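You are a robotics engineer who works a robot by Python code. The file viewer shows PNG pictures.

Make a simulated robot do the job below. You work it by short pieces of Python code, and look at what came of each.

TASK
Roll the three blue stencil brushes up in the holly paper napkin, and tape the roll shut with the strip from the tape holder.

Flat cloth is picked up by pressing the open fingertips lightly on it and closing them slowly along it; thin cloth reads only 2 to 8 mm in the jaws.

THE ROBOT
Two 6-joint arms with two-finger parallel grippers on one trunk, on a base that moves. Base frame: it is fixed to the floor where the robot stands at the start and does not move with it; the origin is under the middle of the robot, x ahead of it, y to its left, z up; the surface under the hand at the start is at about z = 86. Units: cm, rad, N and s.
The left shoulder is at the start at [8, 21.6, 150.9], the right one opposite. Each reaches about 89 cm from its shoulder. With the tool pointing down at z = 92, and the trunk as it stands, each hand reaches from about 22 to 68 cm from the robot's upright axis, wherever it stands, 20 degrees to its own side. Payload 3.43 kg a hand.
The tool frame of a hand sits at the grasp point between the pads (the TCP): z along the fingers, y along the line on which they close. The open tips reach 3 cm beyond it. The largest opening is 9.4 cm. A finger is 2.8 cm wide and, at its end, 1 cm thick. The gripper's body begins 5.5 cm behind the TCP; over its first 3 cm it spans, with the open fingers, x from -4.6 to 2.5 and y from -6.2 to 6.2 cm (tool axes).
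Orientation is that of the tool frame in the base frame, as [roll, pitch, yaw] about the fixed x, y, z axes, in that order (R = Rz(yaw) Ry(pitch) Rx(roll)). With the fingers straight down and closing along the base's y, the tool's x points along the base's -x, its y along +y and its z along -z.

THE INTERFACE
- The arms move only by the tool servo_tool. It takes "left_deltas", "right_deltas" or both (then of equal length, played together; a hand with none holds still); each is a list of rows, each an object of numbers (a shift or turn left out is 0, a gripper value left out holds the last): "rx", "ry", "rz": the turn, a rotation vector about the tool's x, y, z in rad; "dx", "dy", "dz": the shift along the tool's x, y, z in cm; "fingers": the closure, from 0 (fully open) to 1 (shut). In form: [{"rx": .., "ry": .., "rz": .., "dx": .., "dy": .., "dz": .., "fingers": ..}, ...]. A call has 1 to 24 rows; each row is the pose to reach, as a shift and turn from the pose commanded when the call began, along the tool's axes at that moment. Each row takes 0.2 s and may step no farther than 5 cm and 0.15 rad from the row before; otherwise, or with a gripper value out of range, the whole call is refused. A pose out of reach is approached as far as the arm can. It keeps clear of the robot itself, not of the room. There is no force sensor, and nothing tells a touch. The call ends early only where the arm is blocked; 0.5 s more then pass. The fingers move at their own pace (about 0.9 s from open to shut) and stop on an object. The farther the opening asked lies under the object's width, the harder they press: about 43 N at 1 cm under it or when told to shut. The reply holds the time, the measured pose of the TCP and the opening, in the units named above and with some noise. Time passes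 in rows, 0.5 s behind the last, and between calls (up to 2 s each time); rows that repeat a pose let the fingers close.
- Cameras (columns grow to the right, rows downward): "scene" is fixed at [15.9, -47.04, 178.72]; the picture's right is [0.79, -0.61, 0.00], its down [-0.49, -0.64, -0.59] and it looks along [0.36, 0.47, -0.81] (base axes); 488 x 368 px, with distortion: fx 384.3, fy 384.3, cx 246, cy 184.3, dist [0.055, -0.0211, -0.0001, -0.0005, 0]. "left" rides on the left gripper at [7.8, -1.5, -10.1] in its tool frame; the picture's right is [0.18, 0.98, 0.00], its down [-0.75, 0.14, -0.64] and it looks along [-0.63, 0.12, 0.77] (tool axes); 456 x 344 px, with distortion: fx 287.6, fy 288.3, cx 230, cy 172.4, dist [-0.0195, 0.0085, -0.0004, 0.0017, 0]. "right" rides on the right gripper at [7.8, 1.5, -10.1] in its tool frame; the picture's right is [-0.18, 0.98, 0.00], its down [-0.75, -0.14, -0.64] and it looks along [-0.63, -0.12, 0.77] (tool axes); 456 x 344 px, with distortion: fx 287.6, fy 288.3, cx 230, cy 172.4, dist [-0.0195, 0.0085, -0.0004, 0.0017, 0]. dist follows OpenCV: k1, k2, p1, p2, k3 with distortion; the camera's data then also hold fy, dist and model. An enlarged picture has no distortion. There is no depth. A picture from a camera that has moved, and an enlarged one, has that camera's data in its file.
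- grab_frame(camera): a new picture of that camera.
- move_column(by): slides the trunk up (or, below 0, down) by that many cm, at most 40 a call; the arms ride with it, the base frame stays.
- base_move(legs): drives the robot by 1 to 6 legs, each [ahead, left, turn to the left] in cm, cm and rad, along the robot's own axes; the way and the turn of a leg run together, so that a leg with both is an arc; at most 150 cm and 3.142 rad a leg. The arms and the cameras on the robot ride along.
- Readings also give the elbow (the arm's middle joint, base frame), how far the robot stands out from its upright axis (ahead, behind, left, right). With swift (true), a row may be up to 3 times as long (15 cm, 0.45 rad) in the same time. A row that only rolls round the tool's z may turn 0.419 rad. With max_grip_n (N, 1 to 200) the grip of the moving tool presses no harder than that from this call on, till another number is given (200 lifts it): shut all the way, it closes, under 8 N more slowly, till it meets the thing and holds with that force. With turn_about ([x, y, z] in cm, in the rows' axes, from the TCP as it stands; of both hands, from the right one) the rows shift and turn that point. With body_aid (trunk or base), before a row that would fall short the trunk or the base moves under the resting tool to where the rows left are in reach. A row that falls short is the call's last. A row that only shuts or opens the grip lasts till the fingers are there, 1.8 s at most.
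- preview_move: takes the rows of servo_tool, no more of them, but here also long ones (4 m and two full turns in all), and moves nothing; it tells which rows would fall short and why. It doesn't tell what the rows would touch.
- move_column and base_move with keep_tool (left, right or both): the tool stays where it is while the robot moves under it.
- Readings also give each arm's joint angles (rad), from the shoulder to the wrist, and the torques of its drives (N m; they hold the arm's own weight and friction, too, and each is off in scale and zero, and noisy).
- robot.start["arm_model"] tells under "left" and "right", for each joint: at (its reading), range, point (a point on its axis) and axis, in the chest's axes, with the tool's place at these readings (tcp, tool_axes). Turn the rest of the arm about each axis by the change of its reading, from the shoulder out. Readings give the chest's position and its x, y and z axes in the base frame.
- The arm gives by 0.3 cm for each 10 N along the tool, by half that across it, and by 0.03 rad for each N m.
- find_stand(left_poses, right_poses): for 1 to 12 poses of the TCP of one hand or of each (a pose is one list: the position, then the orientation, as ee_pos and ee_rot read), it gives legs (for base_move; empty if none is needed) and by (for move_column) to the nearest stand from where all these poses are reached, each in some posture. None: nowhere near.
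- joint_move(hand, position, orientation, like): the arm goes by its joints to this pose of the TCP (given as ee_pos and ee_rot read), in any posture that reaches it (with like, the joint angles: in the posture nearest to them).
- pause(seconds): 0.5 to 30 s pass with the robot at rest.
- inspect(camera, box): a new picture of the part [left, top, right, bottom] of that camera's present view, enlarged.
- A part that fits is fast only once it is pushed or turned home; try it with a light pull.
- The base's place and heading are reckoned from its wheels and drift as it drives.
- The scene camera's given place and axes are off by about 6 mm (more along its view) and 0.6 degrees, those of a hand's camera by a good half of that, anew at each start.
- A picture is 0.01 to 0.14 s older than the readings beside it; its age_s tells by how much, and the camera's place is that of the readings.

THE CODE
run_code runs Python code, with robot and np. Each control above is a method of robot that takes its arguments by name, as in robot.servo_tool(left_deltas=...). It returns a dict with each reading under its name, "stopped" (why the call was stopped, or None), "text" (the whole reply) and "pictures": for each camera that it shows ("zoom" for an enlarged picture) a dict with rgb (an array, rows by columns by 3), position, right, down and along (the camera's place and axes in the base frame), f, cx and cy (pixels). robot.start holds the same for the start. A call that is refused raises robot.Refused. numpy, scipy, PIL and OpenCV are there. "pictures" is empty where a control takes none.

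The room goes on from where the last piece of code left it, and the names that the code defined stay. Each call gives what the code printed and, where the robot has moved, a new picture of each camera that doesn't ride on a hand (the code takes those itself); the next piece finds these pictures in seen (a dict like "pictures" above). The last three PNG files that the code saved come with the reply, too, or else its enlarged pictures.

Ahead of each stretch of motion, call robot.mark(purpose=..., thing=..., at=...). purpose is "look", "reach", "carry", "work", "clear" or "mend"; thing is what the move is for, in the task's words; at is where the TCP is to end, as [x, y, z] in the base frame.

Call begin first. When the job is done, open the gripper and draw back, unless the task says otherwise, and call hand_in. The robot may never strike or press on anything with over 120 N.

Request:
begin()

```text
The code runs in /workdir/runs/start0.
time_s: 0.0
left_ee_pos: [59.92, 21.26, 109.66]
left_ee_rot: [-3.141, 0.0, 3.14]
left_gripper_width: 9.41
left_joint angles: [-0.007, 0.515, 0.0, 1.457, 0.0, -1.972, 0.007]
left_joint torques: [0.89, 13.24, -0.7, 7.33, 0.16, -0.14, -0.01]
left_elbow: [29.08, 21.33, 121.09]
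right_ee_pos: [57.34, -25.26, 109.55]
right_ee_rot: [3.141, 0.001, -3.14]
right_gripper_width: 9.4
right_joint angles: [0.073, 0.45, 0.0, 1.564, 0.0, -2.011, -0.073]
right_joint torques: [-0.56, 17.09, -0.1, 6.54, -0.08, -0.05, -0.24]
right_elbow: [27.17, -22.8, 119.9]
trunk travel left (down, up): [-84.0, 0.0]
robot x, y, heading: [-0.06, 0.03, -0.001]
stands out: [64.4, 33.2, 30.4, 31.4]
chest position: [0.15, -0.01, 150.78]
chest axes: [[1.0, 0.0, -0.0003], [0.0, 1.0, 0.0], [0.0003, 0.0, 1.0]]
at 0 s; pictures: scene
```

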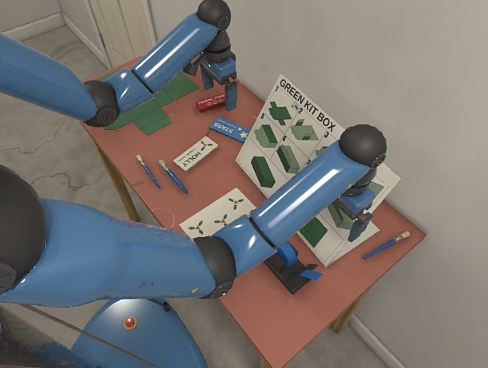

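```python
import numpy as np, cv2, json
from PIL import Image
print(robot.start.keys())
print(robot.start['arm_model'])
def save(p,name,scale=1):
    im=Image.fromarray(np.asarray(p['rgb']).astype(np.uint8))
    if scale!=1: im=im.resize((int(im.width*scale),int(im.height*scale)),Image.LANCZOS)
    im.save(name)
P={}
for c in ['scene','left','right']:
    r=robot.grab_frame(camera=c)
    P[c]=r['pictures'][c]
    print({k:v for k,v in P[c].items() if k!='rgb'})
    save(P[c],f'{c}0.png',2.2)
```

```text
dict_keys(['stopped', 'text', 'time_s', 'left_ee_pos', 'left_ee_rot', 'left_gripper_width', 'left_joint angles', 'left_joint torques', 'left_elbow', 'right_ee_pos', 'right_ee_rot', 'right_gripper_width', 'right_joint angles', 'right_joint torques', 'right_elbow', 'trunk travel left (down, up)', 'robot x, y, heading', 'stands out', 'chest position', 'chest axes', 'pictures', 'arm_model'])
{'left': {'at': [-0.00768, 0.51557, 0.0, 1.457, 0.0, -1.97257, 0.00768], 'range': [[-1.8675, 1.8675], [-1.15192, 2.16421], [0.0, 0.0], [0.03491, 2.56563], [-2.86234, 2.86234], [-2.00713, 2.00713], [-3.00197, 3.00197]], 'point': [[7.95, 21.56, 10.21], [7.96, 21.56, 0.02], [13.32, 21.52, -9.44], [29.05, 21.4, -29.68], [39.85, 21.32, -29.11], [59.72, 21.17, -20.66], [59.73, 21.17, -27.66]], 'axis': [[-0.0003, 0.0, 1.0], [-0.0077, -1.0, 0.0], [0.0, 0.0, 0.0], [-0.0077, -1.0, 0.0], [-0.9202, 0.0071, -0.3913], [-0.0077, -1.0, 0.0], [-0.0002, 0.0, 1.0]], 'slides': [False, False, False, False, False, False, False], 'tcp': [59.73, 21.17, -41.16], 'tool_axes': [[-1.0, 0.0, -0.0002], [0.0, 1.0, 0.0], [0.0002, 0.0, -1.0]]}, 'right': {'at': [0.07418, 0.4496, 0.0, 1.56312, 0.0, -2.00992, -0.07418], 'range': [[-1.8675, 1.8675], [-1.15192, 2.16421], [0.0, 0.0], [0.03491, 2.56563], [-2.86234, 2.86234], [-2.00713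, 2.00713], [-3.00197, 3.00197]], 'point': [[7.95, -21.56, 10.21], [7.96, -21.56, 0.02], [12.67, -21.91, -9.77], [27.0, -22.98, -31.0], [37.74, -23.77, -30.0], [57.2, -25.22, -20.76], [57.22, -25.22, -27.76]], 'axis': [[0.0003, 0.0, -1.0], [-0.074, -0.9973, 0.0], [0.0, 0.0, 0.0], [-0.074, -0.9973, 0.0], [0.9013, -0.0669, 0.428], [-0.0741, -0.9973, 0.0001], [0.003, -0.0003, -1.0]], 'slides': [False, False, False, False, False, False, False], 'tcp': [57.26, -25.22, -41.26], 'tool_axes': [[-1.0, 0.0, -0.003], [0.0, 1.0, -0.0003], [0.003, -0.0003, -1.0]]}}
{'position': array([ 15.9 , -47.04, 178.72]), 'right': array([ 0.7938, -0.6082,  0.    ]), 'down': array([-0.492, -0.642, -0.588]), 'along': array([ 0.3576,  0.4667, -0.8089]), 'f': 384.3, 'cx': 246.0, 'cy': 184.3, 'fy': 384.3, 'dist': array([ 0.055 , -0.0211, -0.0001, -0.0005,  0.    ]), 'model': 'radial', 'age_s': 0.102}
{'position': array([ 52.04,  19.62, 119.78]), 'right': array([-0.1838,  0.983 ,  0.001 ]), 'down': array([0.7535, 0.1402, 0.6424]), 'along': array([ 0.6313,  0.1188, -0.7664]), 'f': 287.6, 'cx': 230.0, 'cy': 172.4, 'fy': 288.3, 'dist': array([-0.0195,  0.0085, -0.0004,  0.0017,  0.    ]), 'model': 'radial', 'age_s': 0.09}
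{'position': array([ 49.52, -23.7 , 119.63]), 'right': array([ 0.1843,  0.9829, -0.0024]), 'down': array([ 0.7515, -0.1393,  0.6448]), 'along': array([ 0.6334, -0.1206, -0.7643]), 'f': 287.6, 'cx': 230.0, 'cy': 172.4, 'fy': 288.3, 'dist': array([-0.0195,  0.0085, -0.0004,  0.0017,  0.    ]), 'model': 'radial', 'age_s': 0.112}
at 0 s; pictures: scene0.png, left0.png, right0.png
```

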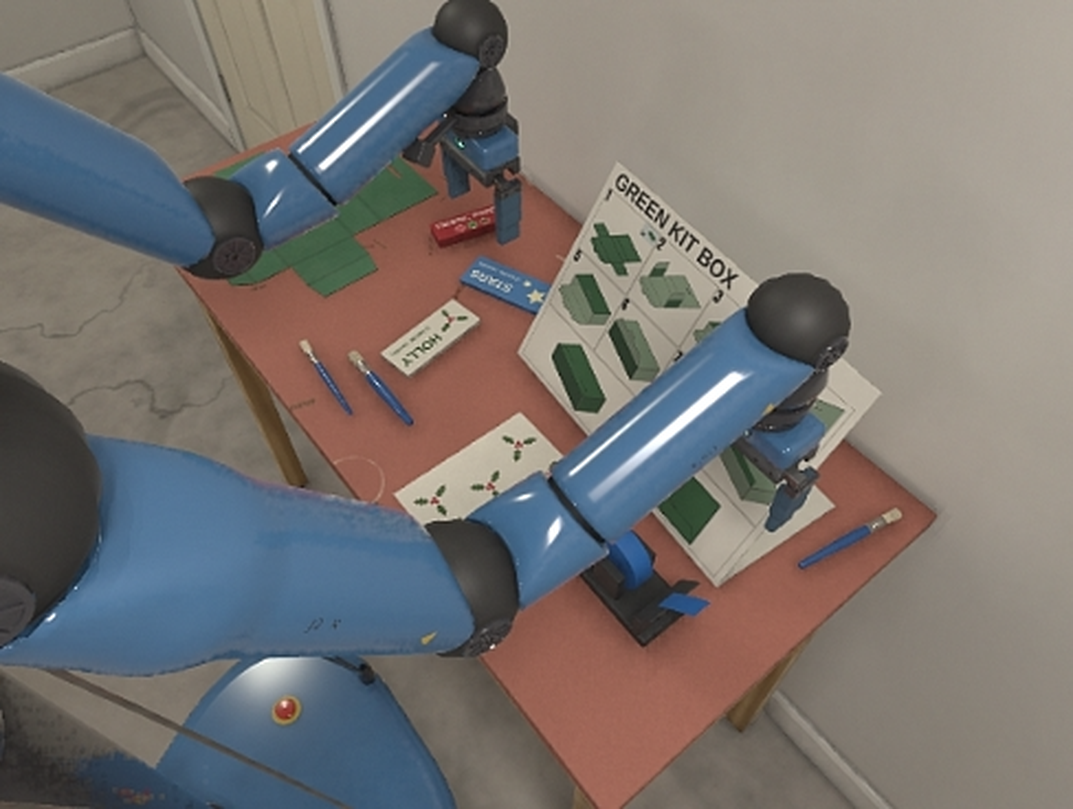

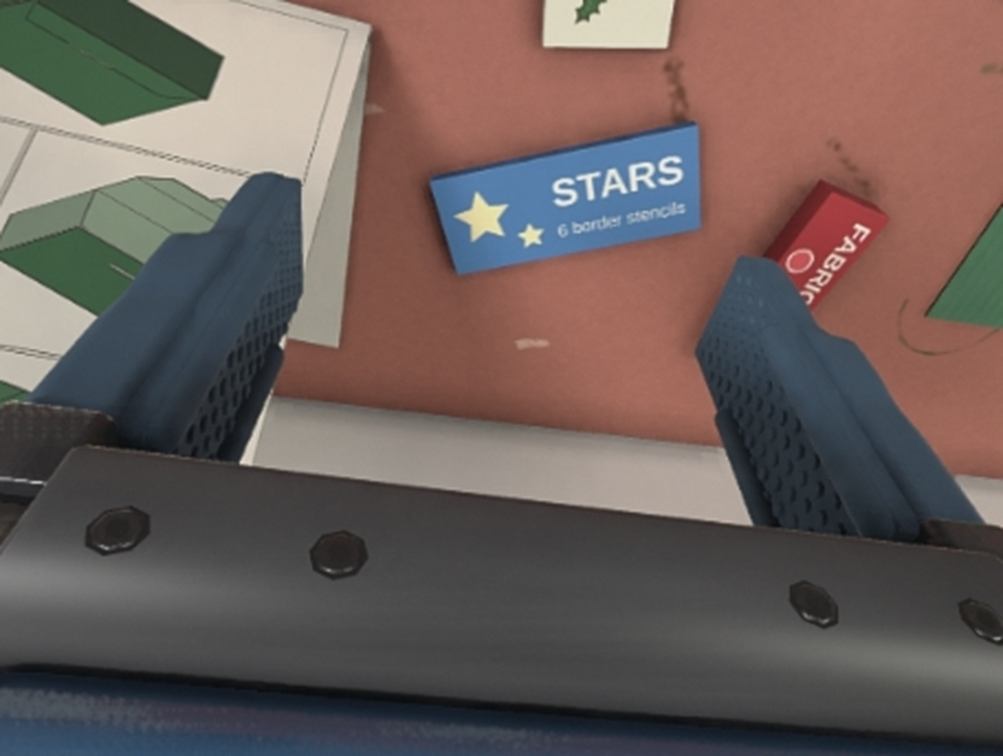

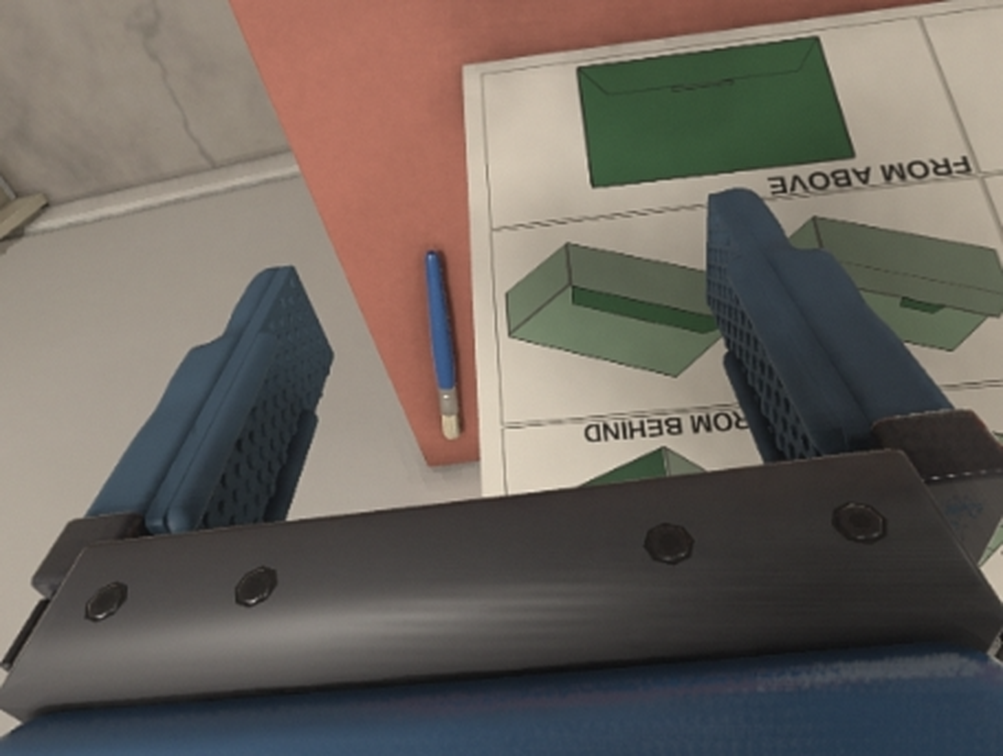

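```python
def zoom(cam,box,name=None,scale=1):
    r=robot.inspect(camera=cam,box=box)
    p=r['pictures']['zoom']
    if name: save(p,name,scale)
    return p
Z1=zoom('scene',[120,130,220,205],'z1.png')
Z2=zoom('scene',[165,170,285,260],'z2.png')
Z3=zoom('scene',[250,225,350,300],'z3.png')
print(Z1['rgb'].shape,{k:v for k,v in Z1.items() if k!='rgb'})
```

```text
(372, 488, 3) {'position': array([ 15.9 , -47.04, 178.72]), 'right': array([ 0.7938, -0.6082,  0.    ]), 'down': array([-0.492, -0.642, -0.588]), 'along': array([ 0.3576,  0.4667, -0.8089]), 'f': 1888.2, 'cx': 615.4, 'cy': 268.5, 'age_s': 0.102}
at 0 s; pictures: z1.png, z2.png, z3.png
```

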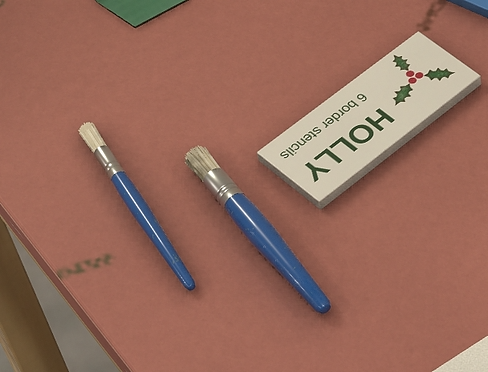

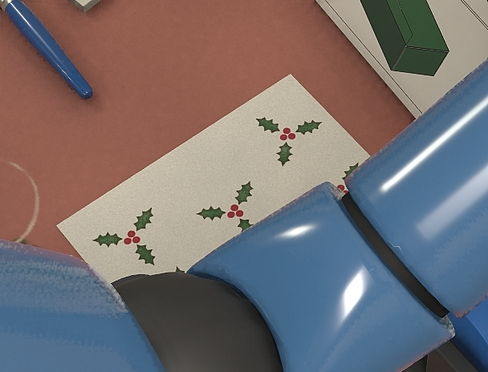

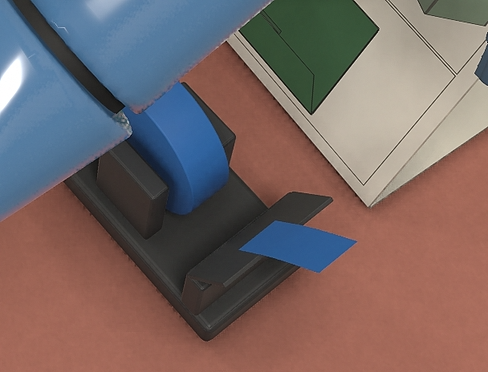

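```python
from scipy.spatial.transform import Rotation as Rot
def ray(p,u,v):
    f=p['f']; fy=p.get('fy',f)
    if 'dist' in p:
        K=np.array([[f,0,p['cx']],[0,fy,p['cy']],[0,0,1]])
        x,y=cv2.undistortPoints(np.array([[[u,v]]],float),K,np.array(p['dist'],float))[0,0]
    else:
        x=(u-p['cx'])/f; y=(v-p['cy'])/fy
    d=np.array(p['along'])+x*np.array(p['right'])+y*np.array(p['down'])
    return np.array(p['position'],float),d/np.linalg.norm(d)
def hit(p,u,v,z=86):
    o,d=ray(p,u,v); return o+d*(z-o[2])/d[2]
def proj(p,X):
    X=np.atleast_2d(np.array(X,float))-p['position']
    c=np.stack([X@p['right'],X@p['down'],X@p['along']],1)
    f=p['f']; fy=p.get('fy',f)
    K=np.array([[f,0,p['cx']],[0,fy,p['cy']],[0,0,1]])
    return cv2.projectPoints(c,np.zeros(3),np.zeros(3),K,np.array(p.get('dist',np.zeros(5)),float))[0][:,0]
def tri(*obs):
    A=np.zeros((3,3));b=np.zeros(3);rs=[]
    for p,u,v in obs:
        o,d=ray(p,u,v);M=np.eye(3)-np.outer(d,d);A+=M;b+=M@o;rs.append((o,M))
    X=np.linalg.solve(A,b)
    return X,[round(float(np.linalg.norm(M@(X-o))),2) for o,M in rs]
np.set_printoptions(precision=2,suppress=True)
print('b1',hit(Z1,85,125,86.5),hit(Z1,191,289,86.5))
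print('b2',hit(Z1,194,151,86.8),hit(Z1,325,310,86.8))
print('holly box',[hit(Z1,*q,87) for q in [(257,153),(320,201),(482,77),(419,32)]])
print('napkin',hit(Z2,57,226),hit(Z2,290,74),hit(Z2,357,163))
print('holder',hit(Z3,207,340),hit(Z3,66,183))
S=P['scene']
print('b3',hit(S,800/2.2,566/2.2,86.6),hit(S,900/2.2,512/2.2,86.6))
print('b3 R',hit(P['right'],433/2.2,251/2.2,86.6),hit(P['right'],452/2.2,438/2.2,86.6))
print(tri((S,800/2.2,566/2.2),(P['right'],433/2.2,251/2.2)))
print('table',[hit(S,u/2.2,v/2.2) for u,v in [(937,514),(596,808),(175,268),(480,657),(360,498),(530,180)]])
print('card',[hit(S,u/2.2,v/2.2) for u,v in [(518,353),(717,585),(833,506)]])
print('card top',tri((S,717/2.2,585/2.2),(P['right'],463/2.2,66/2.2)))
Z4=zoom('scene',[340,215,430,285],'z4.png',2)
Z5=zoom('scene',[265,240,330,295],'z5.png',2)
Z6=zoom('right',[160,100,260,215],'z6.png',2)
```

```text
b1 [36.66 35.78 86.5 ] [35.56 20.42 86.5 ]
b2 [41.02 29.42 86.8 ] [41.03 14.04 86.8 ]
holly box [array([44.03, 26.7 , 87.  ]), array([45.12, 21.04, 87.  ]), array([58.92, 23.32, 87.  ]), array([57.9, 29.1, 87. ])]
napkin [33.79  6.73 86.  ] [53.95  7.29 86.  ] [53.11 -1.7  86.  ]
holder [ 45.66 -27.    86.  ] [ 45.39 -16.03  86.  ]
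b3 [ 66.6  -30.96  86.6 ] [ 81.68 -33.39  86.6 ]
b3 R [ 66.5  -31.31  86.6 ] [ 81.75 -33.9   86.6 ]
(array([ 66.09, -31.11,  87.46]), [0.03, 0.03])
table [array([ 85.45, -36.18,  86.  ]), array([ 31.01, -36.34,  86.  ]), array([28.45, 60.74, 86.  ]), array([ 30.5 , -16.82,  86.  ]), array([30.17,  8.88, 86.  ]), array([83.78, 44.62, 86.  ])]
card [array([59.88, 15.76, 86.  ]), array([ 57.42, -26.67,  86.  ]), array([ 76.25, -27.8 ,  86.  ])]
card top (array([ 56.7 , -27.13,  87.84]), [0.11, 0.11])
at 0 s; pictures: z4.png, z5.png, z6.png
```

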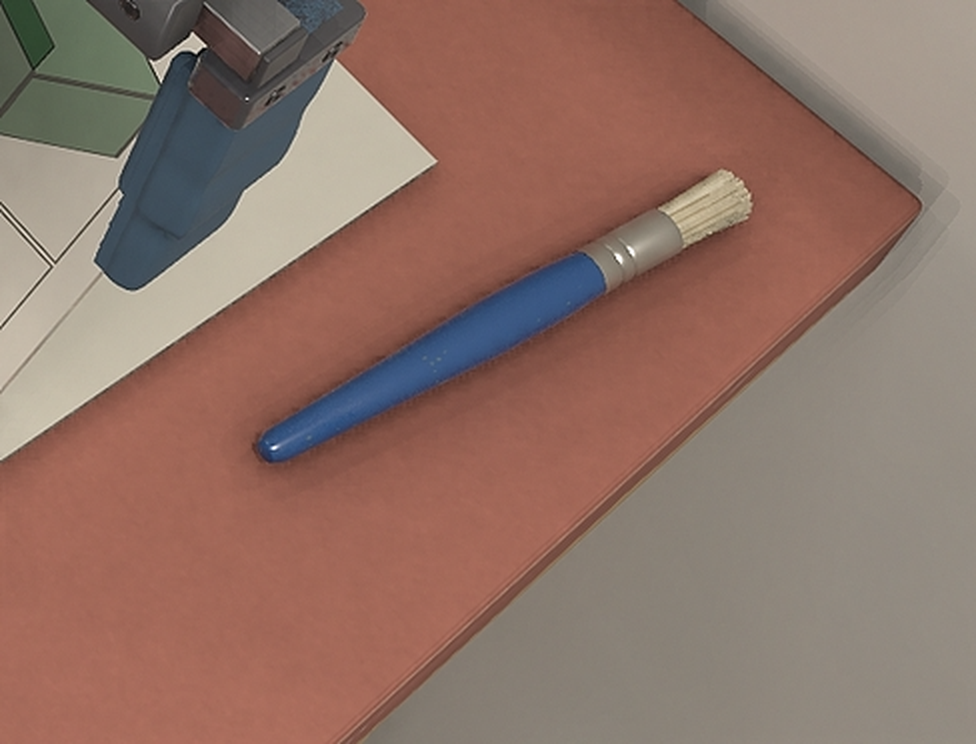

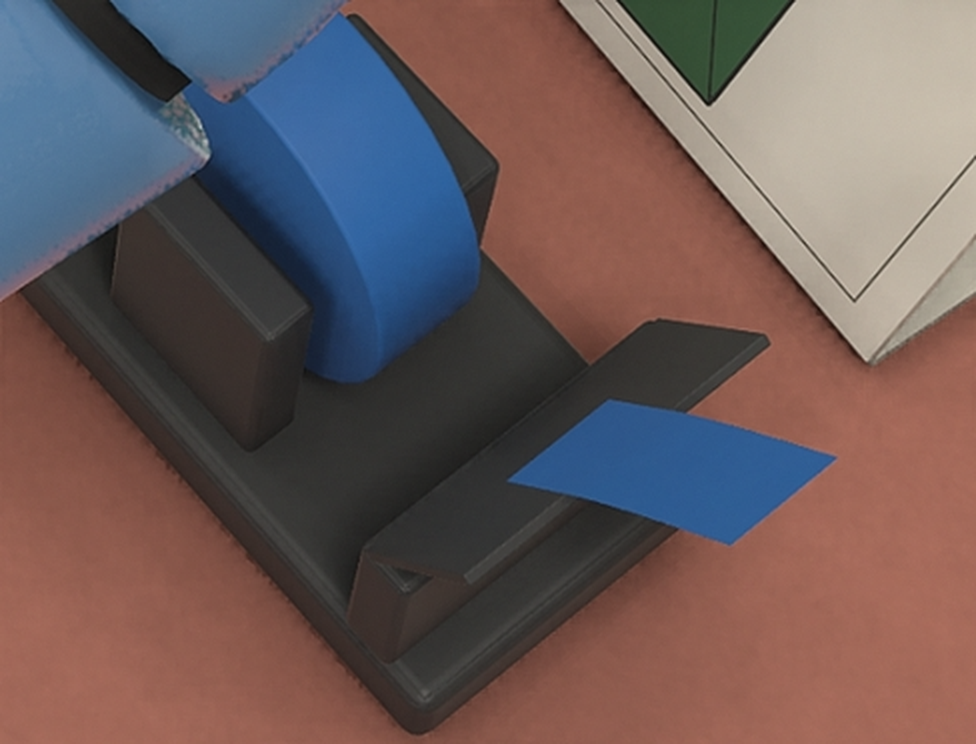

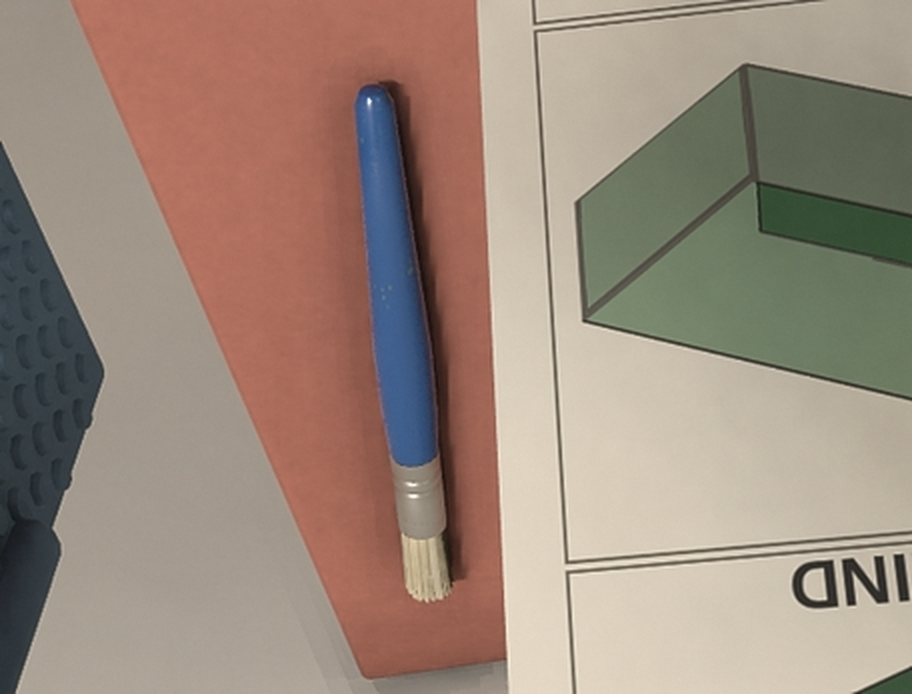

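```python
def hitplane(p,u,v,n,X0):
    o,d=ray(p,u,v); n=np.array(n,float); return o+d*((np.array(X0)-o)@n)/(d@n)
n=np.array([0.058,1,0])
print('card top right',hitplane(S,881/2.2,391/2.2,n,[57.42,-26.67,86]))
print('card top left',hitplane(S,617/2.2,162/2.2,n,[59.88,15.76,86]))
Z7=zoom('scene',[185,85,275,155],'z7.png',2)
Z8=zoom('left',[150,0,450,226],'z8.png',2)
Z9=zoom('scene',[320,130,430,260],'z9.png',2)
AM=robot.start['arm_model']
def fk(side,q,chest=np.array([0.15,-0.01,150.78]),allpts=False):
    m=AM[side]; R=np.eye(3); t=np.zeros(3); pts=[]
    for i in range(7):
        a=np.array(m['axis'][i]); p=np.array(m['point'][i])
        pts.append(R@p+t+chest)
        if np.linalg.norm(a)<0.5: continue
        Ri=Rot.from_rotvec(a/np.linalg.norm(a)*(q[i]-m['at'][i])).as_matrix()
        t=t+R@(p-Ri@p); R=R@Ri
    pos=R@np.array(m['tcp'])+t+chest; Rt=R@np.array(m['tool_axes']).T
    return (pos,Rt,pts) if allpts else (pos,Rt)
from scipy.optimize import least_squares
def ik(side,pos,R,q0,chest=np.array([0.15,-0.01,150.78])):
    idx=[0,1,3,4,5,6]; rg=np.array(AM[side]['range'])[idx]
    def f(x):
        q=np.zeros(7); q[idx]=x; p,Rt=fk(side,q,chest)
        return np.r_[p-pos,20*Rot.from_matrix(Rt@R.T).as_rotvec()]
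    x0=np.clip(np.array(q0)[idx],rg[:,0]+1e-4,rg[:,1]-1e-4)
    s=least_squares(f,x0,bounds=(rg[:,0],rg[:,1]))
    q=np.zeros(7); q[idx]=s.x
    return q,np.linalg.norm(s.fun)
print(fk('right',robot.start['right_joint angles']))
```

```text
card top right [ 72.52 -27.55 112.44]
card top left [ 75.03  14.88 112.23]
(array([ 57.42, -25.17, 109.57]), array([[-1.,  0.,  0.],
       [ 0.,  1., -0.],
       [-0., -0., -1.]]))
at 0 s; pictures: z7.png, z8.png, z9.png
```

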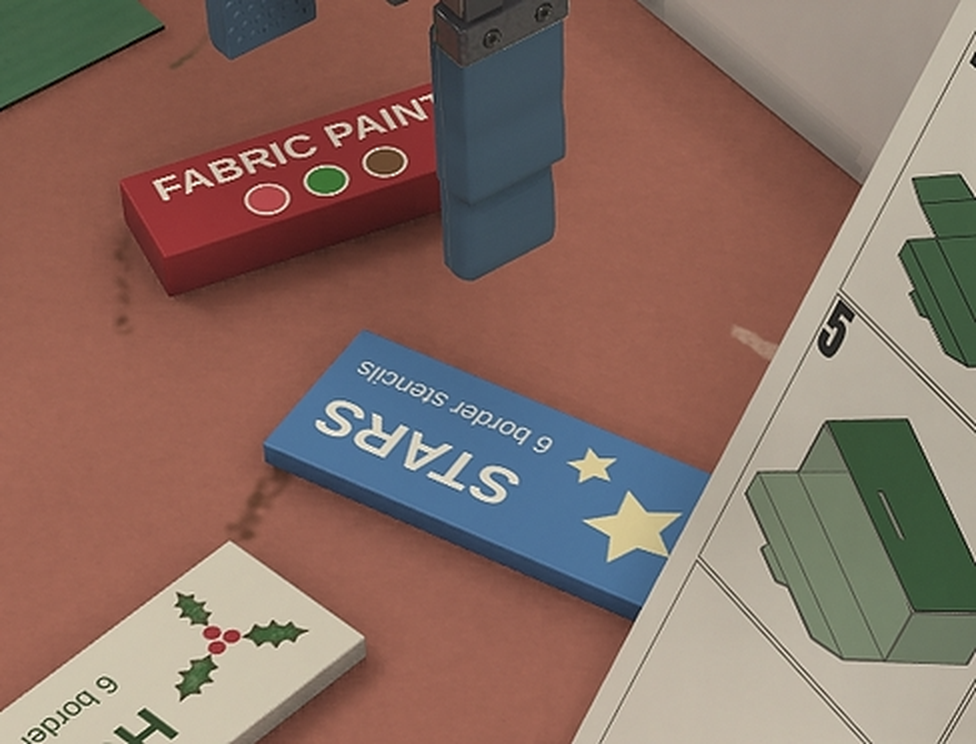

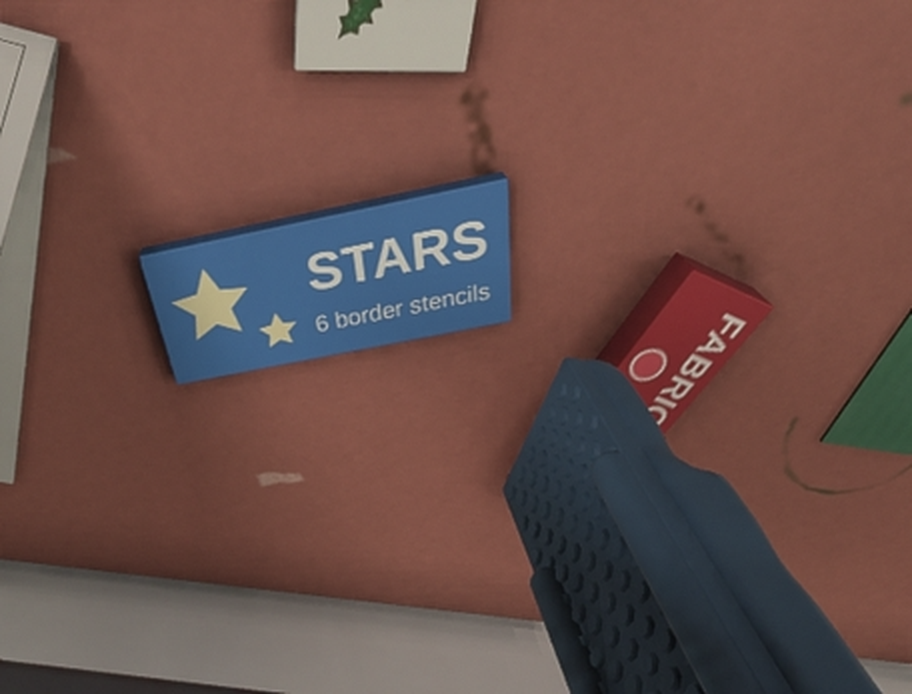

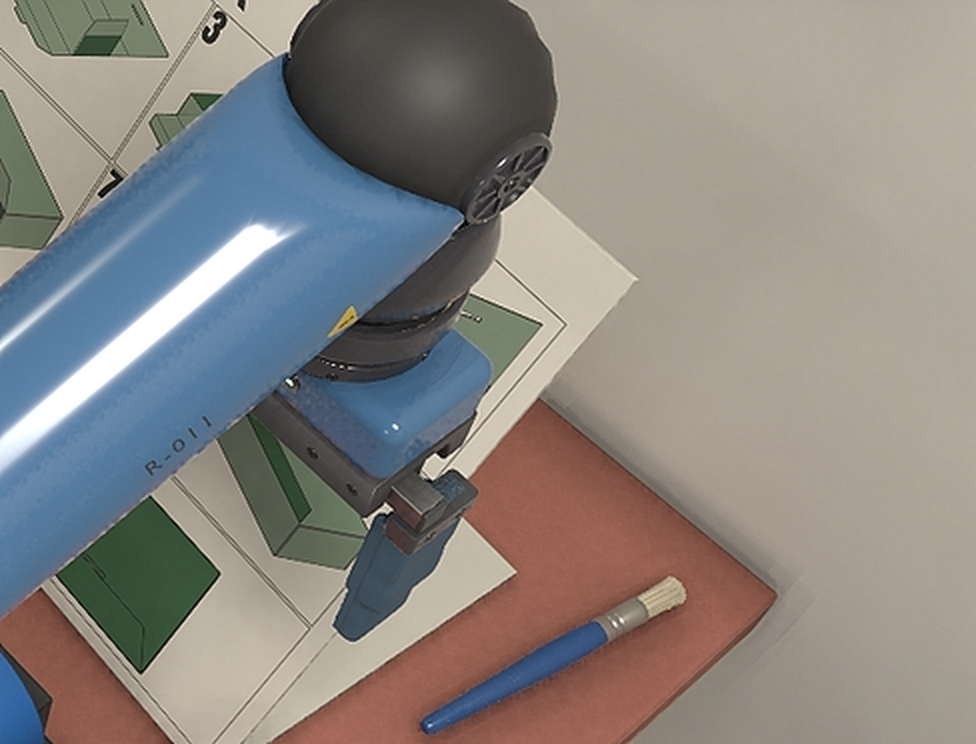

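```python
def T2(a,ua,b,ub): return tri((a,ua[0]/2,ua[1]/2),(b,ub[0]/2,ub[1]/2))
print('green corner',T2(Z7,(163,28),Z8,(822,440)))
print('stain',T2(Z7,(122,323),Z8,(695,205)))
print('stain2',T2(Z7,(238,527),Z8,(473,97)))
print('white mark',T2(Z7,(734,330),Z8,(302,478)))
print('red bottom corner',T2(Z7,(171,295),Z8,(679,254)))
print('stars top',T2(Z7,(264,446),Z8,(507,179)),T2(Z7,(363,331),Z8,(511,320)))
print('small star',T2(Z7,(592,466),Z8,(278,331)))
print('holly corners',T2(Z7,(231,542),Z8,(466,71)),T2(Z7,(365,639),Z8,(295,69)))
print('table corner',T2(Z4,(920,203),Z6,(367,678)))
for z in (86,86.5,87):
    print(z,hit(Z4,270/2,447/2,z+0.5),hit(Z6,374/2,98/2,z+0.5),hit(Z4,596/2,271/2,z+.8),hit(Z6,415/2,464/2,z+.8),hit(Z4,740/2,192/2,z+.8),hit(Z6,428/2,592/2,z+.8))
```

```text
green corner (array([67.34, 46.49, 90.43]), [0.04, 0.04])
stain (array([60.  , 37.9 , 88.16]), [0.15, 0.15])
stain2 (array([58.13, 28.77, 87.84]), [0.1, 0.1])
white mark (array([75.47, 26.8 , 87.25]), [0.04, 0.04])
red bottom corner (array([61.98, 38.35, 87.88]), [0.04, 0.04])
stars top (array([60.42, 30.75, 88.27]), [0.06, 0.06]) (array([65.51, 32.84, 88.46]), [0.0, 0.0])
small star (array([67.76, 23.97, 88.31]), [0.02, 0.02])
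holly corners (array([57.42, 28.15, 88.15]), [0.04, 0.04]) (array([58.41, 22.59, 88.08]), [0.04, 0.04])
table corner (array([ 84.88, -36.43,  86.45]), [0.11, 0.11])
86 [ 66.81 -30.96  86.5 ] [ 66.84 -31.46  86.5 ] [ 76.71 -32.69  86.8 ] [ 76.87 -33.05  86.8 ] [ 81.37 -33.44  86.8 ] [ 81.35 -33.81  86.8 ]
86.5 [ 66.54 -31.05  87.  ] [ 66.58 -31.35  87.  ] [ 76.38 -32.77  87.3 ] [ 76.45 -32.91  87.3 ] [ 81.02 -33.52  87.3 ] [ 80.87 -33.66  87.3 ]
87 [ 66.26 -31.14  87.5 ] [ 66.31 -31.23  87.5 ] [ 76.05 -32.85  87.8 ] [ 76.04 -32.76  87.8 ] [ 80.66 -33.59  87.8 ] [ 80.38 -33.51  87.8 ]
at 0 s; pictures: none, as the robot has not moved
```

```python
from scipy.interpolate import PchipInterpolator
from scipy.spatial.transform import RotationSpline, Slerp
R0=np.diag([-1.,1,-1])
def Rx(a): return Rot.from_rotvec([np.radians(a),0,0]).as_matrix()
def Ry(a): return Rot.from_rotvec([0,np.radians(a),0]).as_matrix()
def Rz(a): return Rot.from_rotvec([0,0,np.radians(a)]).as_matrix()
def ori(yaw=0,lx=0,ly=0):
    # lx: wrist leans toward +x (deg); ly: wrist leans toward +y (deg)
    return Ry(lx)@Rx(-ly)@Rz(yaw)@R0
def rpy(R): return Rot.from_matrix(R).as_euler('xyz')
def Rof(e): return Rot.from_euler('xyz',e).as_matrix()
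r=robot.grab_frame(camera='left'); print(r.keys()); print(r['text'])
st=robot.start
CMD={s:[np.array(st[s+'_ee_pos'],float),R0.copy(),0.0] for s in('left','right')}
LAST=dict(st)
for tgt in [((41,23,101),ori(-90)),((41,23,98),ori(-90)),((41,23,90),ori(-90)),((36,29,90),ori(-94)),((42,-1,90),ori(-90))]:
    print(tgt[0],ik('left',np.array(tgt[0]),tgt[1],st['left_joint angles']))
for dz in (0,-12,-16,-20,-24):
    for lx in(-10,-18,-25):
        q,e=ik('right',np.array([74,-32.6,89.8]),ori(-4,lx,-10),st['right_joint angles'],np.array([0.15,-0.01,150.78+dz]))
        print(dz,lx,q,round(e,2))
Z=zoom('scene',[175,10,255,120],'a.png',2)
```

```text
dict_keys(['stopped', 'text', 'taken', 'pictures'])
taken
(41, 23, 101) (array([ 0.04, -0.05,  0.  ,  1.96, -0.  , -1.91, -1.61]), np.float64(2.740834206692489e-13))
(41, 23, 98) (array([ 0.04, -0.07,  0.  ,  1.88, -0.  , -1.82, -1.61]), np.float64(2.9211210514401854e-12))
(41, 23, 90) (array([ 0.04, -0.07,  0.  ,  1.63, -0.  , -1.56, -1.61]), np.float64(7.340341081289679e-12))
(36, 29, 90) (array([ 0.26, -0.18,  0.  ,  1.74, -0.  , -1.56, -1.9 ]), np.float64(2.3896332094819095e-14))
(42, -1, 90) (array([-0.59,  0.15,  0.  ,  1.38,  0.  , -1.53, -0.98]), np.float64(2.337901346174361e-14))
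0 -10 [ 0.22  0.87  0.    0.22  0.24 -0.8  -0.29] 6.27
0 -18 [ 0.23  0.85  0.    0.22  0.32 -0.7  -0.37] 4.99
0 -25 [ 0.24  0.82  0.    0.22  0.41 -0.61 -0.47] 4.03
-12 -10 [ 0.23  1.03  0.    0.22  0.23 -1.08 -0.26] 1.5
-12 -18 [ 0.24  0.96  0.    0.34  0.28 -1.05 -0.31] 0.0
-12 -25 [ 0.25  0.78  0.    0.67  0.31 -1.08 -0.31] 0.0
-16 -10 [ 0.23  1.09  0.    0.22  0.23 -1.18 -0.25] 0.32
-16 -18 [ 0.24  0.86  0.    0.68  0.25 -1.28 -0.24] 0.0
-16 -25 [ 0.25  0.75  0.    0.86  0.29 -1.23 -0.26] 0.0
-20 -10 [ 0.23  1.    0.    0.55  0.21 -1.42 -0.19] 0.0
-20 -18 [ 0.24  0.84  0.    0.84  0.25 -1.42 -0.2 ] 0.0
-20 -25 [ 0.25  0.74  0.    0.99  0.28 -1.36 -0.23] 0.0
-24 -10 [ 0.23  0.98  0.    0.71  0.21 -1.56 -0.16] 0.0
-24 -18 [ 0.24  0.85  0.    0.95  0.24 -1.53 -0.18] 0.0
-24 -25 [ 0.25  0.76  0.    1.09  0.28 -1.47 -0.19] 0.0
at 0 s; pictures: a.png
```

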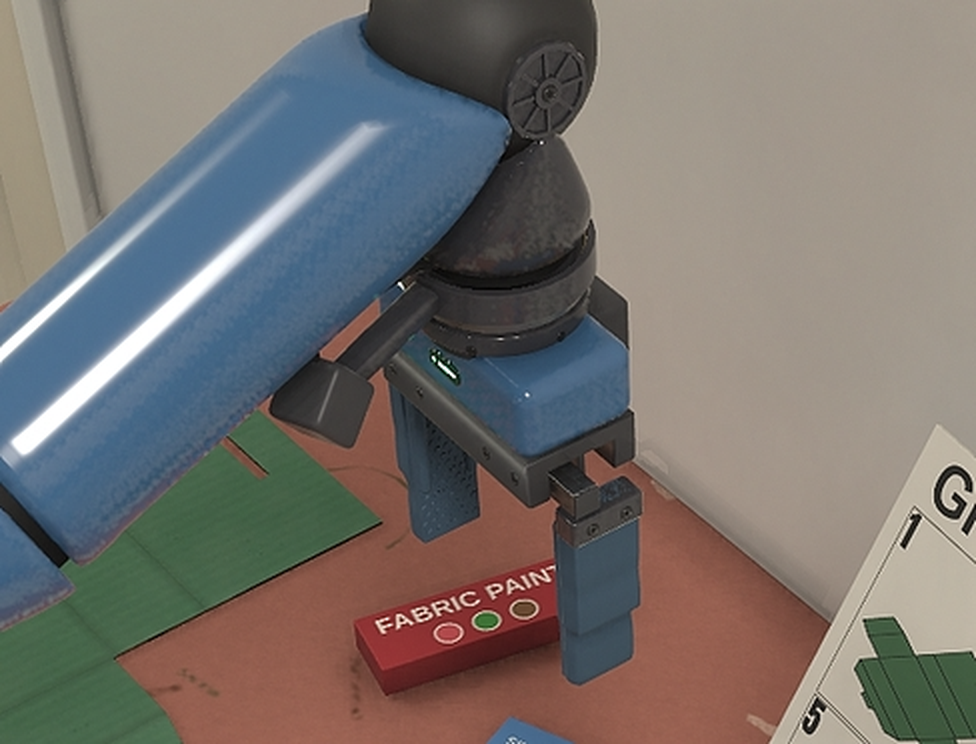

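```python
def overlay(p,lines,name,scale=2,pts=None):
    im=cv2.resize(np.asarray(p['rgb']).astype(np.uint8),None,fx=scale,fy=scale,interpolation=cv2.INTER_CUBIC).copy()
    for L in lines:
        uv=(proj(p,L)+0.5)*scale-0.5
        cv2.polylines(im,[np.round(uv*16).astype(np.int32)],False,(255,255,0),1,cv2.LINE_AA,4)
    if pts is not None:
        for u,v in (proj(p,pts)+0.5)*scale-0.5: cv2.circle(im,(int(round(u)),int(round(v))),3,(0,255,0),1,cv2.LINE_AA)
    Image.fromarray(im).save(name)
def fingers(pos,R,w):
    out=[]
    for s in(-1,1):
        L=np.array([[-1.4,s*w/2,0],[-1.4,s*w/2,3],[1.4,s*w/2,3],[1.4,s*w/2,0],[1.4,s*w/2,3],[1.4,s*(w/2+1),3],[-1.4,s*(w/2+1),3],[-1.4,s*w/2,3]])
        out.append(L@R.T+pos)
    return out
Za=zoom('scene',[200,70,250,120])
overlay(Za,fingers(CMD['left'][0],R0,9.4),'a.png',2)
overlay(P['left'],fingers(CMD['left'][0],R0,9.4),'b.png',2.2)
overlay(P['right'],fingers(CMD['right'][0],R0,9.4),'c.png',2.2)
```

```text
at 0 s; pictures: a.png, b.png, c.png
```

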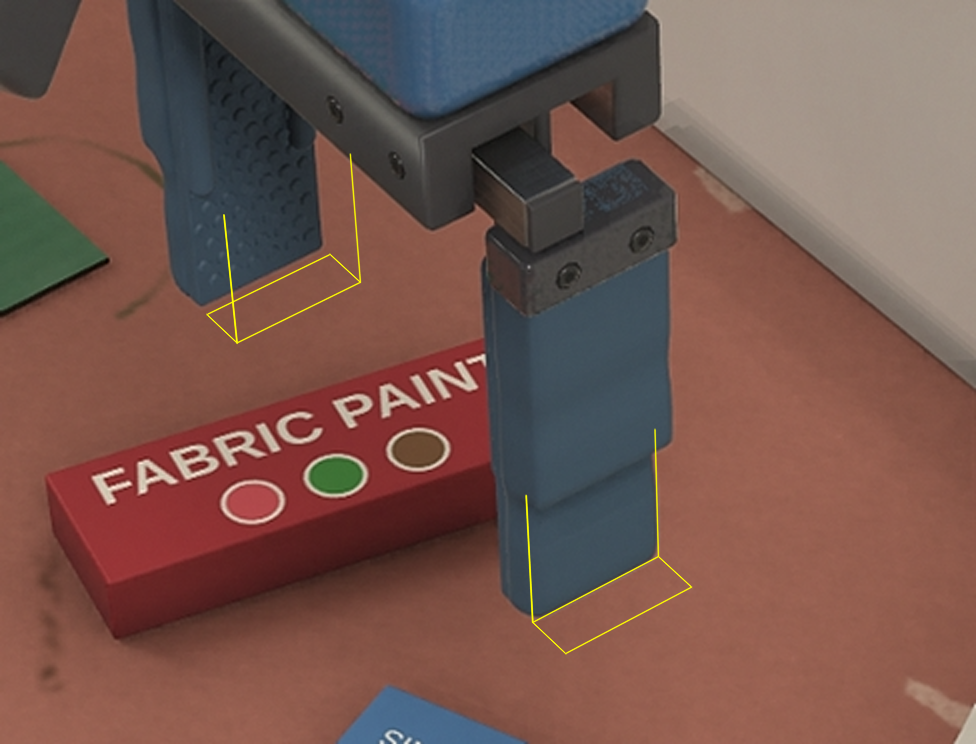

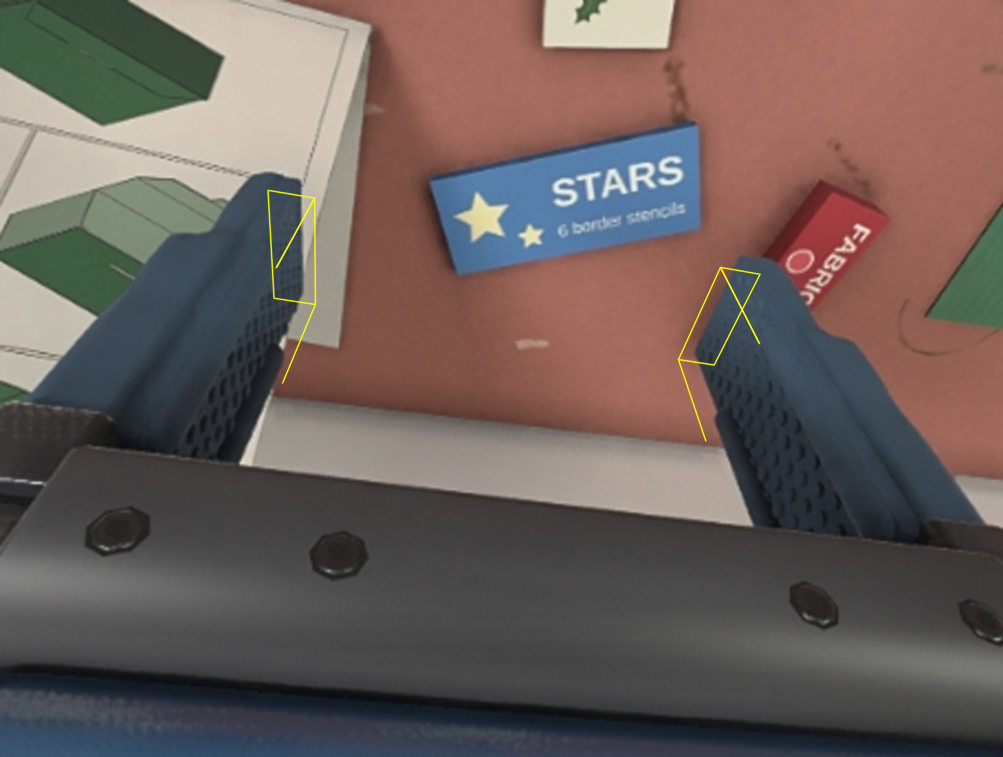

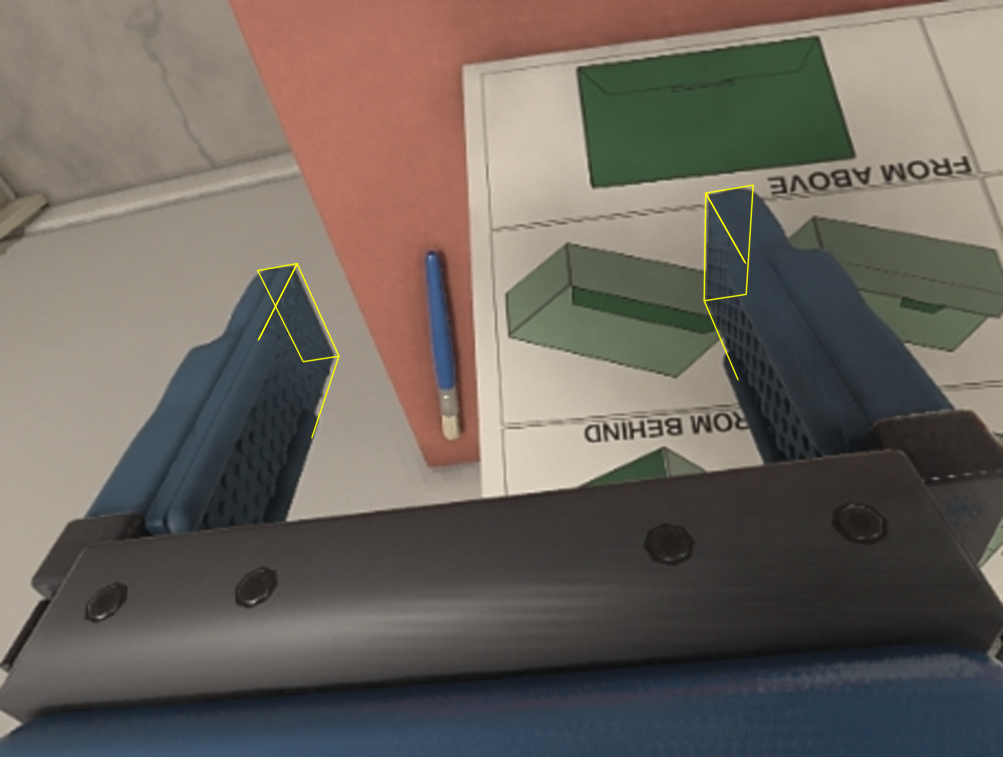

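```python
from scipy.interpolate import CubicSpline
def fw(w): return float(np.clip(1-w/9.4,0,1))
def tcp(tip,R): return np.array(tip,float)-3*R[:,2]
def tipof(side): return CMD[side][0]+3*CMD[side][1][:,2]
def mkpath(side,wps):
    # wps: list of (pos,R,closure or None)
    Ps=[CMD[side][0]];Rs=[CMD[side][1]];Fs=[CMD[side][2]]
    for p,R,f in wps:
        Ps.append(np.array(p,float));Rs.append(R);Fs.append(Fs[-1] if f is None else f)
    d=[max(np.linalg.norm(Ps[i+1]-Ps[i]),30*Rot.from_matrix(Rs[i+1]@Rs[i].T).magnitude(),4*abs(Fs[i+1]-Fs[i]),0.05) for i in range(len(wps))]
    s=np.r_[0,np.cumsum(d)];L=s[-1];s=s/L
    pp=PchipInterpolator(s,np.array(Ps))
    rv=PchipInterpolator(s,np.array([Rot.from_matrix(R@Rs[0].T).as_rotvec() for R in Rs]))
    return L,lambda u:(pp(u),Rot.from_rotvec(rv(u)).as_matrix()@Rs[0],float(np.interp(u,s,Fs)))
def prof(N,a=0.25):
    t=np.linspace(0,1,401);v=np.minimum(1,np.minimum(t,1-t)/a+0.12);c=np.r_[0,np.cumsum((v[1:]+v[:-1])/2)];c/=c[-1]
    return np.interp(np.arange(1,N+1)/N,t,c)
def rows(side,poses):
    p0,Rc,_=CMD[side];out=[]
    for p,R,f in poses:
        d=Rc.T@(p-p0);r=Rot.from_matrix(Rc.T@R).as_rotvec()
        out.append(dict(dx=float(d[0]),dy=float(d[1]),dz=float(d[2]),rx=float(r[0]),ry=float(r[1]),rz=float(r[2]),fingers=float(np.clip(f,0,1))))
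    return out
def stepok(side,poses):
    prev=CMD[side]
    for q in poses:
        if np.linalg.norm(q[0]-prev[0])>4.9 or Rot.from_matrix(q[1]@prev[1].T).magnitude()>0.147: return False
        prev=q
    return True
def status(r=None):
    r=r or LAST
    for s in('left','right'):
        e=np.array(r[s+'_ee_pos'])-CMD[s][0]
        er=np.degrees(Rot.from_matrix(Rof(r[s+'_ee_rot'])@CMD[s][1].T).as_rotvec())
        print(s,'tcp',np.array(r[s+'_ee_pos']),'err',e,'rot err',er,'w',r[s+'_gripper_width'],'q',np.array(r[s+'_joint angles']))
    print('t',r['time_s'],'stopped',r['stopped'],'chest',r['chest position'])
def play(PS,**kw):
    global LAST
    N=len(next(iter(PS.values())))
    for i in range(0,N,24):
        ch={s:v[i:i+24] for s,v in PS.items()}
        r=robot.servo_tool(**{s+'_deltas':rows(s,v) for s,v in ch.items()},**kw)
        LAST=r
        if r['stopped']:
            print('STOPPED',r['text'])
            for s in ch: CMD[s]=[np.array(r[s+'_ee_pos'],float),Rof(r[s+'_ee_rot']),ch[s][-1][2]]
            raise RuntimeError('stopped')
        for s,v in ch.items(): CMD[s]=[np.array(v[-1][0]),v[-1][1],v[-1][2]]
    return r
def plan(left=None,right=None,v=15,N=None):
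    W={s:mkpath(s,w) for s,w in(('left',left),('right',right)) if w}
    N=N or max(2,int(np.ceil(max(L for L,_ in W.values())/v/0.2*1.25)))
    while True:
        PS={s:[f(u) for u in prof(N)] for s,(L,f) in W.items()}
        if all(stepok(s,p) for s,p in PS.items()): return PS
        N+=1
def check(PS,verbose=False):
    ch=np.array(LAST['chest position'])
    for s,ps in PS.items():
        q=np.array(LAST[s+'_joint angles']);worst=0;mq=0;jump=0
        for p,R,f in ps:
            q2,e=ik(s,p,R,q,ch);worst=max(worst,e);jump=max(jump,abs(q2-q).max());q=q2;mq=max(mq,abs(q[5]))
            if verbose: print(p,q,round(e,2))
        print(s,'rows',len(ps),'ik err',round(worst,2),'max|q6|',round(mq,2),'max jump',round(jump,2),'end q',q)
def preview(PS):
    r=robot.preview_move(**{s+'_deltas':rows(s,v[:24]) for s,v in PS.items()}); print(r['text'])
def go(left=None,right=None,v=15,N=None,quiet=False,**kw):
    PS=plan(left,right,v,N); r=play(PS,**kw)
    if not quiet: status(r)
    return r
def mark(purpose,thing,at): robot.mark(purpose=purpose,thing=thing,at=[float(x) for x in at])
VIEWS=[]
def snap(cam,name=None,scale=2.2):
    p=robot.grab_frame(camera=cam)['pictures'][cam]
    p['cam']=cam
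    if cam!='scene': p['tool']=(np.array(LAST[cam+'_ee_pos']),Rof(LAST[cam+'_ee_rot']))
    VIEWS.append(p)
    if name: save(p,name,scale)
    return p
for c in P: P[c]['cam']=c; VIEWS.append(P[c])
PS=plan(left=[((42,23,113),ori(-90,-18),fw(4.6))],right=[((66,-39,113),ori(-4,-20,-10),fw(3.6))],v=18)
check(PS); preview(PS)
```

```text
left rows 17 ik err 0.41 max|q6| 2.01 max jump 0.12 end q [ 0.05 -0.07  0.    2.36  0.02 -1.97 -1.61]
right rows 17 ik err 0.04 max|q6| 2.01 max jump 0.03 end q [ 0.39  0.63  0.    1.32  0.3  -1.69 -0.28]
left hand would fall short: row 6, 7, 8, 9 (row 6: joint 5 at its end (1 is at the shoulder); short by 1.5 cm and 0.122 rad; another posture of the arm reaches the last pose; with body_aid the robot looks for a place from which the rows are in reach)
at 0 s; pictures: scene
```

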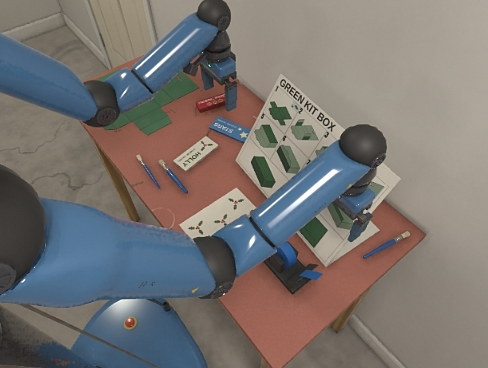

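```python
PS=plan(left=[((43,23,112),ori(-90,-25),fw(4.6))],right=[((66,-39,113),ori(-4,-20,-10),fw(3.6))],v=18)
check(PS)
r=robot.preview_move(**{s+'_deltas':rows(s,v[:24]) for s,v in PS.items()}); print(r['text'])
if 'short' not in r['text'] or 'no row' in r['text'].lower():
    mark('reach','stencil brushes',(66,-39,113))
    status(play(PS))
    L1=snap('left','a.png');R1=snap('right','b.png');S1=snap('scene','c.png')
```

```text
left rows 17 ik err 0.0 max|q6| 1.99 max jump 0.12 end q [ 0.05 -0.14  0.    2.36  0.02 -1.78 -1.62]
right rows 17 ik err 0.04 max|q6| 2.01 max jump 0.03 end q [ 0.39  0.63  0.    1.32  0.3  -1.69 -0.28]
every row is in reach
left tcp [ 42.86  22.73 111.97] err [-0.14 -0.27 -0.03] rot err [-0.17 -0.01 -0.22] w 4.59 q [ 0.05 -0.14  0.    2.36  0.03 -1.78 -1.62]
right tcp [ 65.98 -38.93 112.92] err [-0.02  0.07 -0.08] rot err [ 0.17 -0.29  0.31] w 3.59 q [ 0.39  0.63  0.    1.32  0.3  -1.68 -0.28]
t 4.3 stopped None chest [0.15, -0.01, 150.78]
at 4 s; pictures: scene, a.png, b.png, c.png
```

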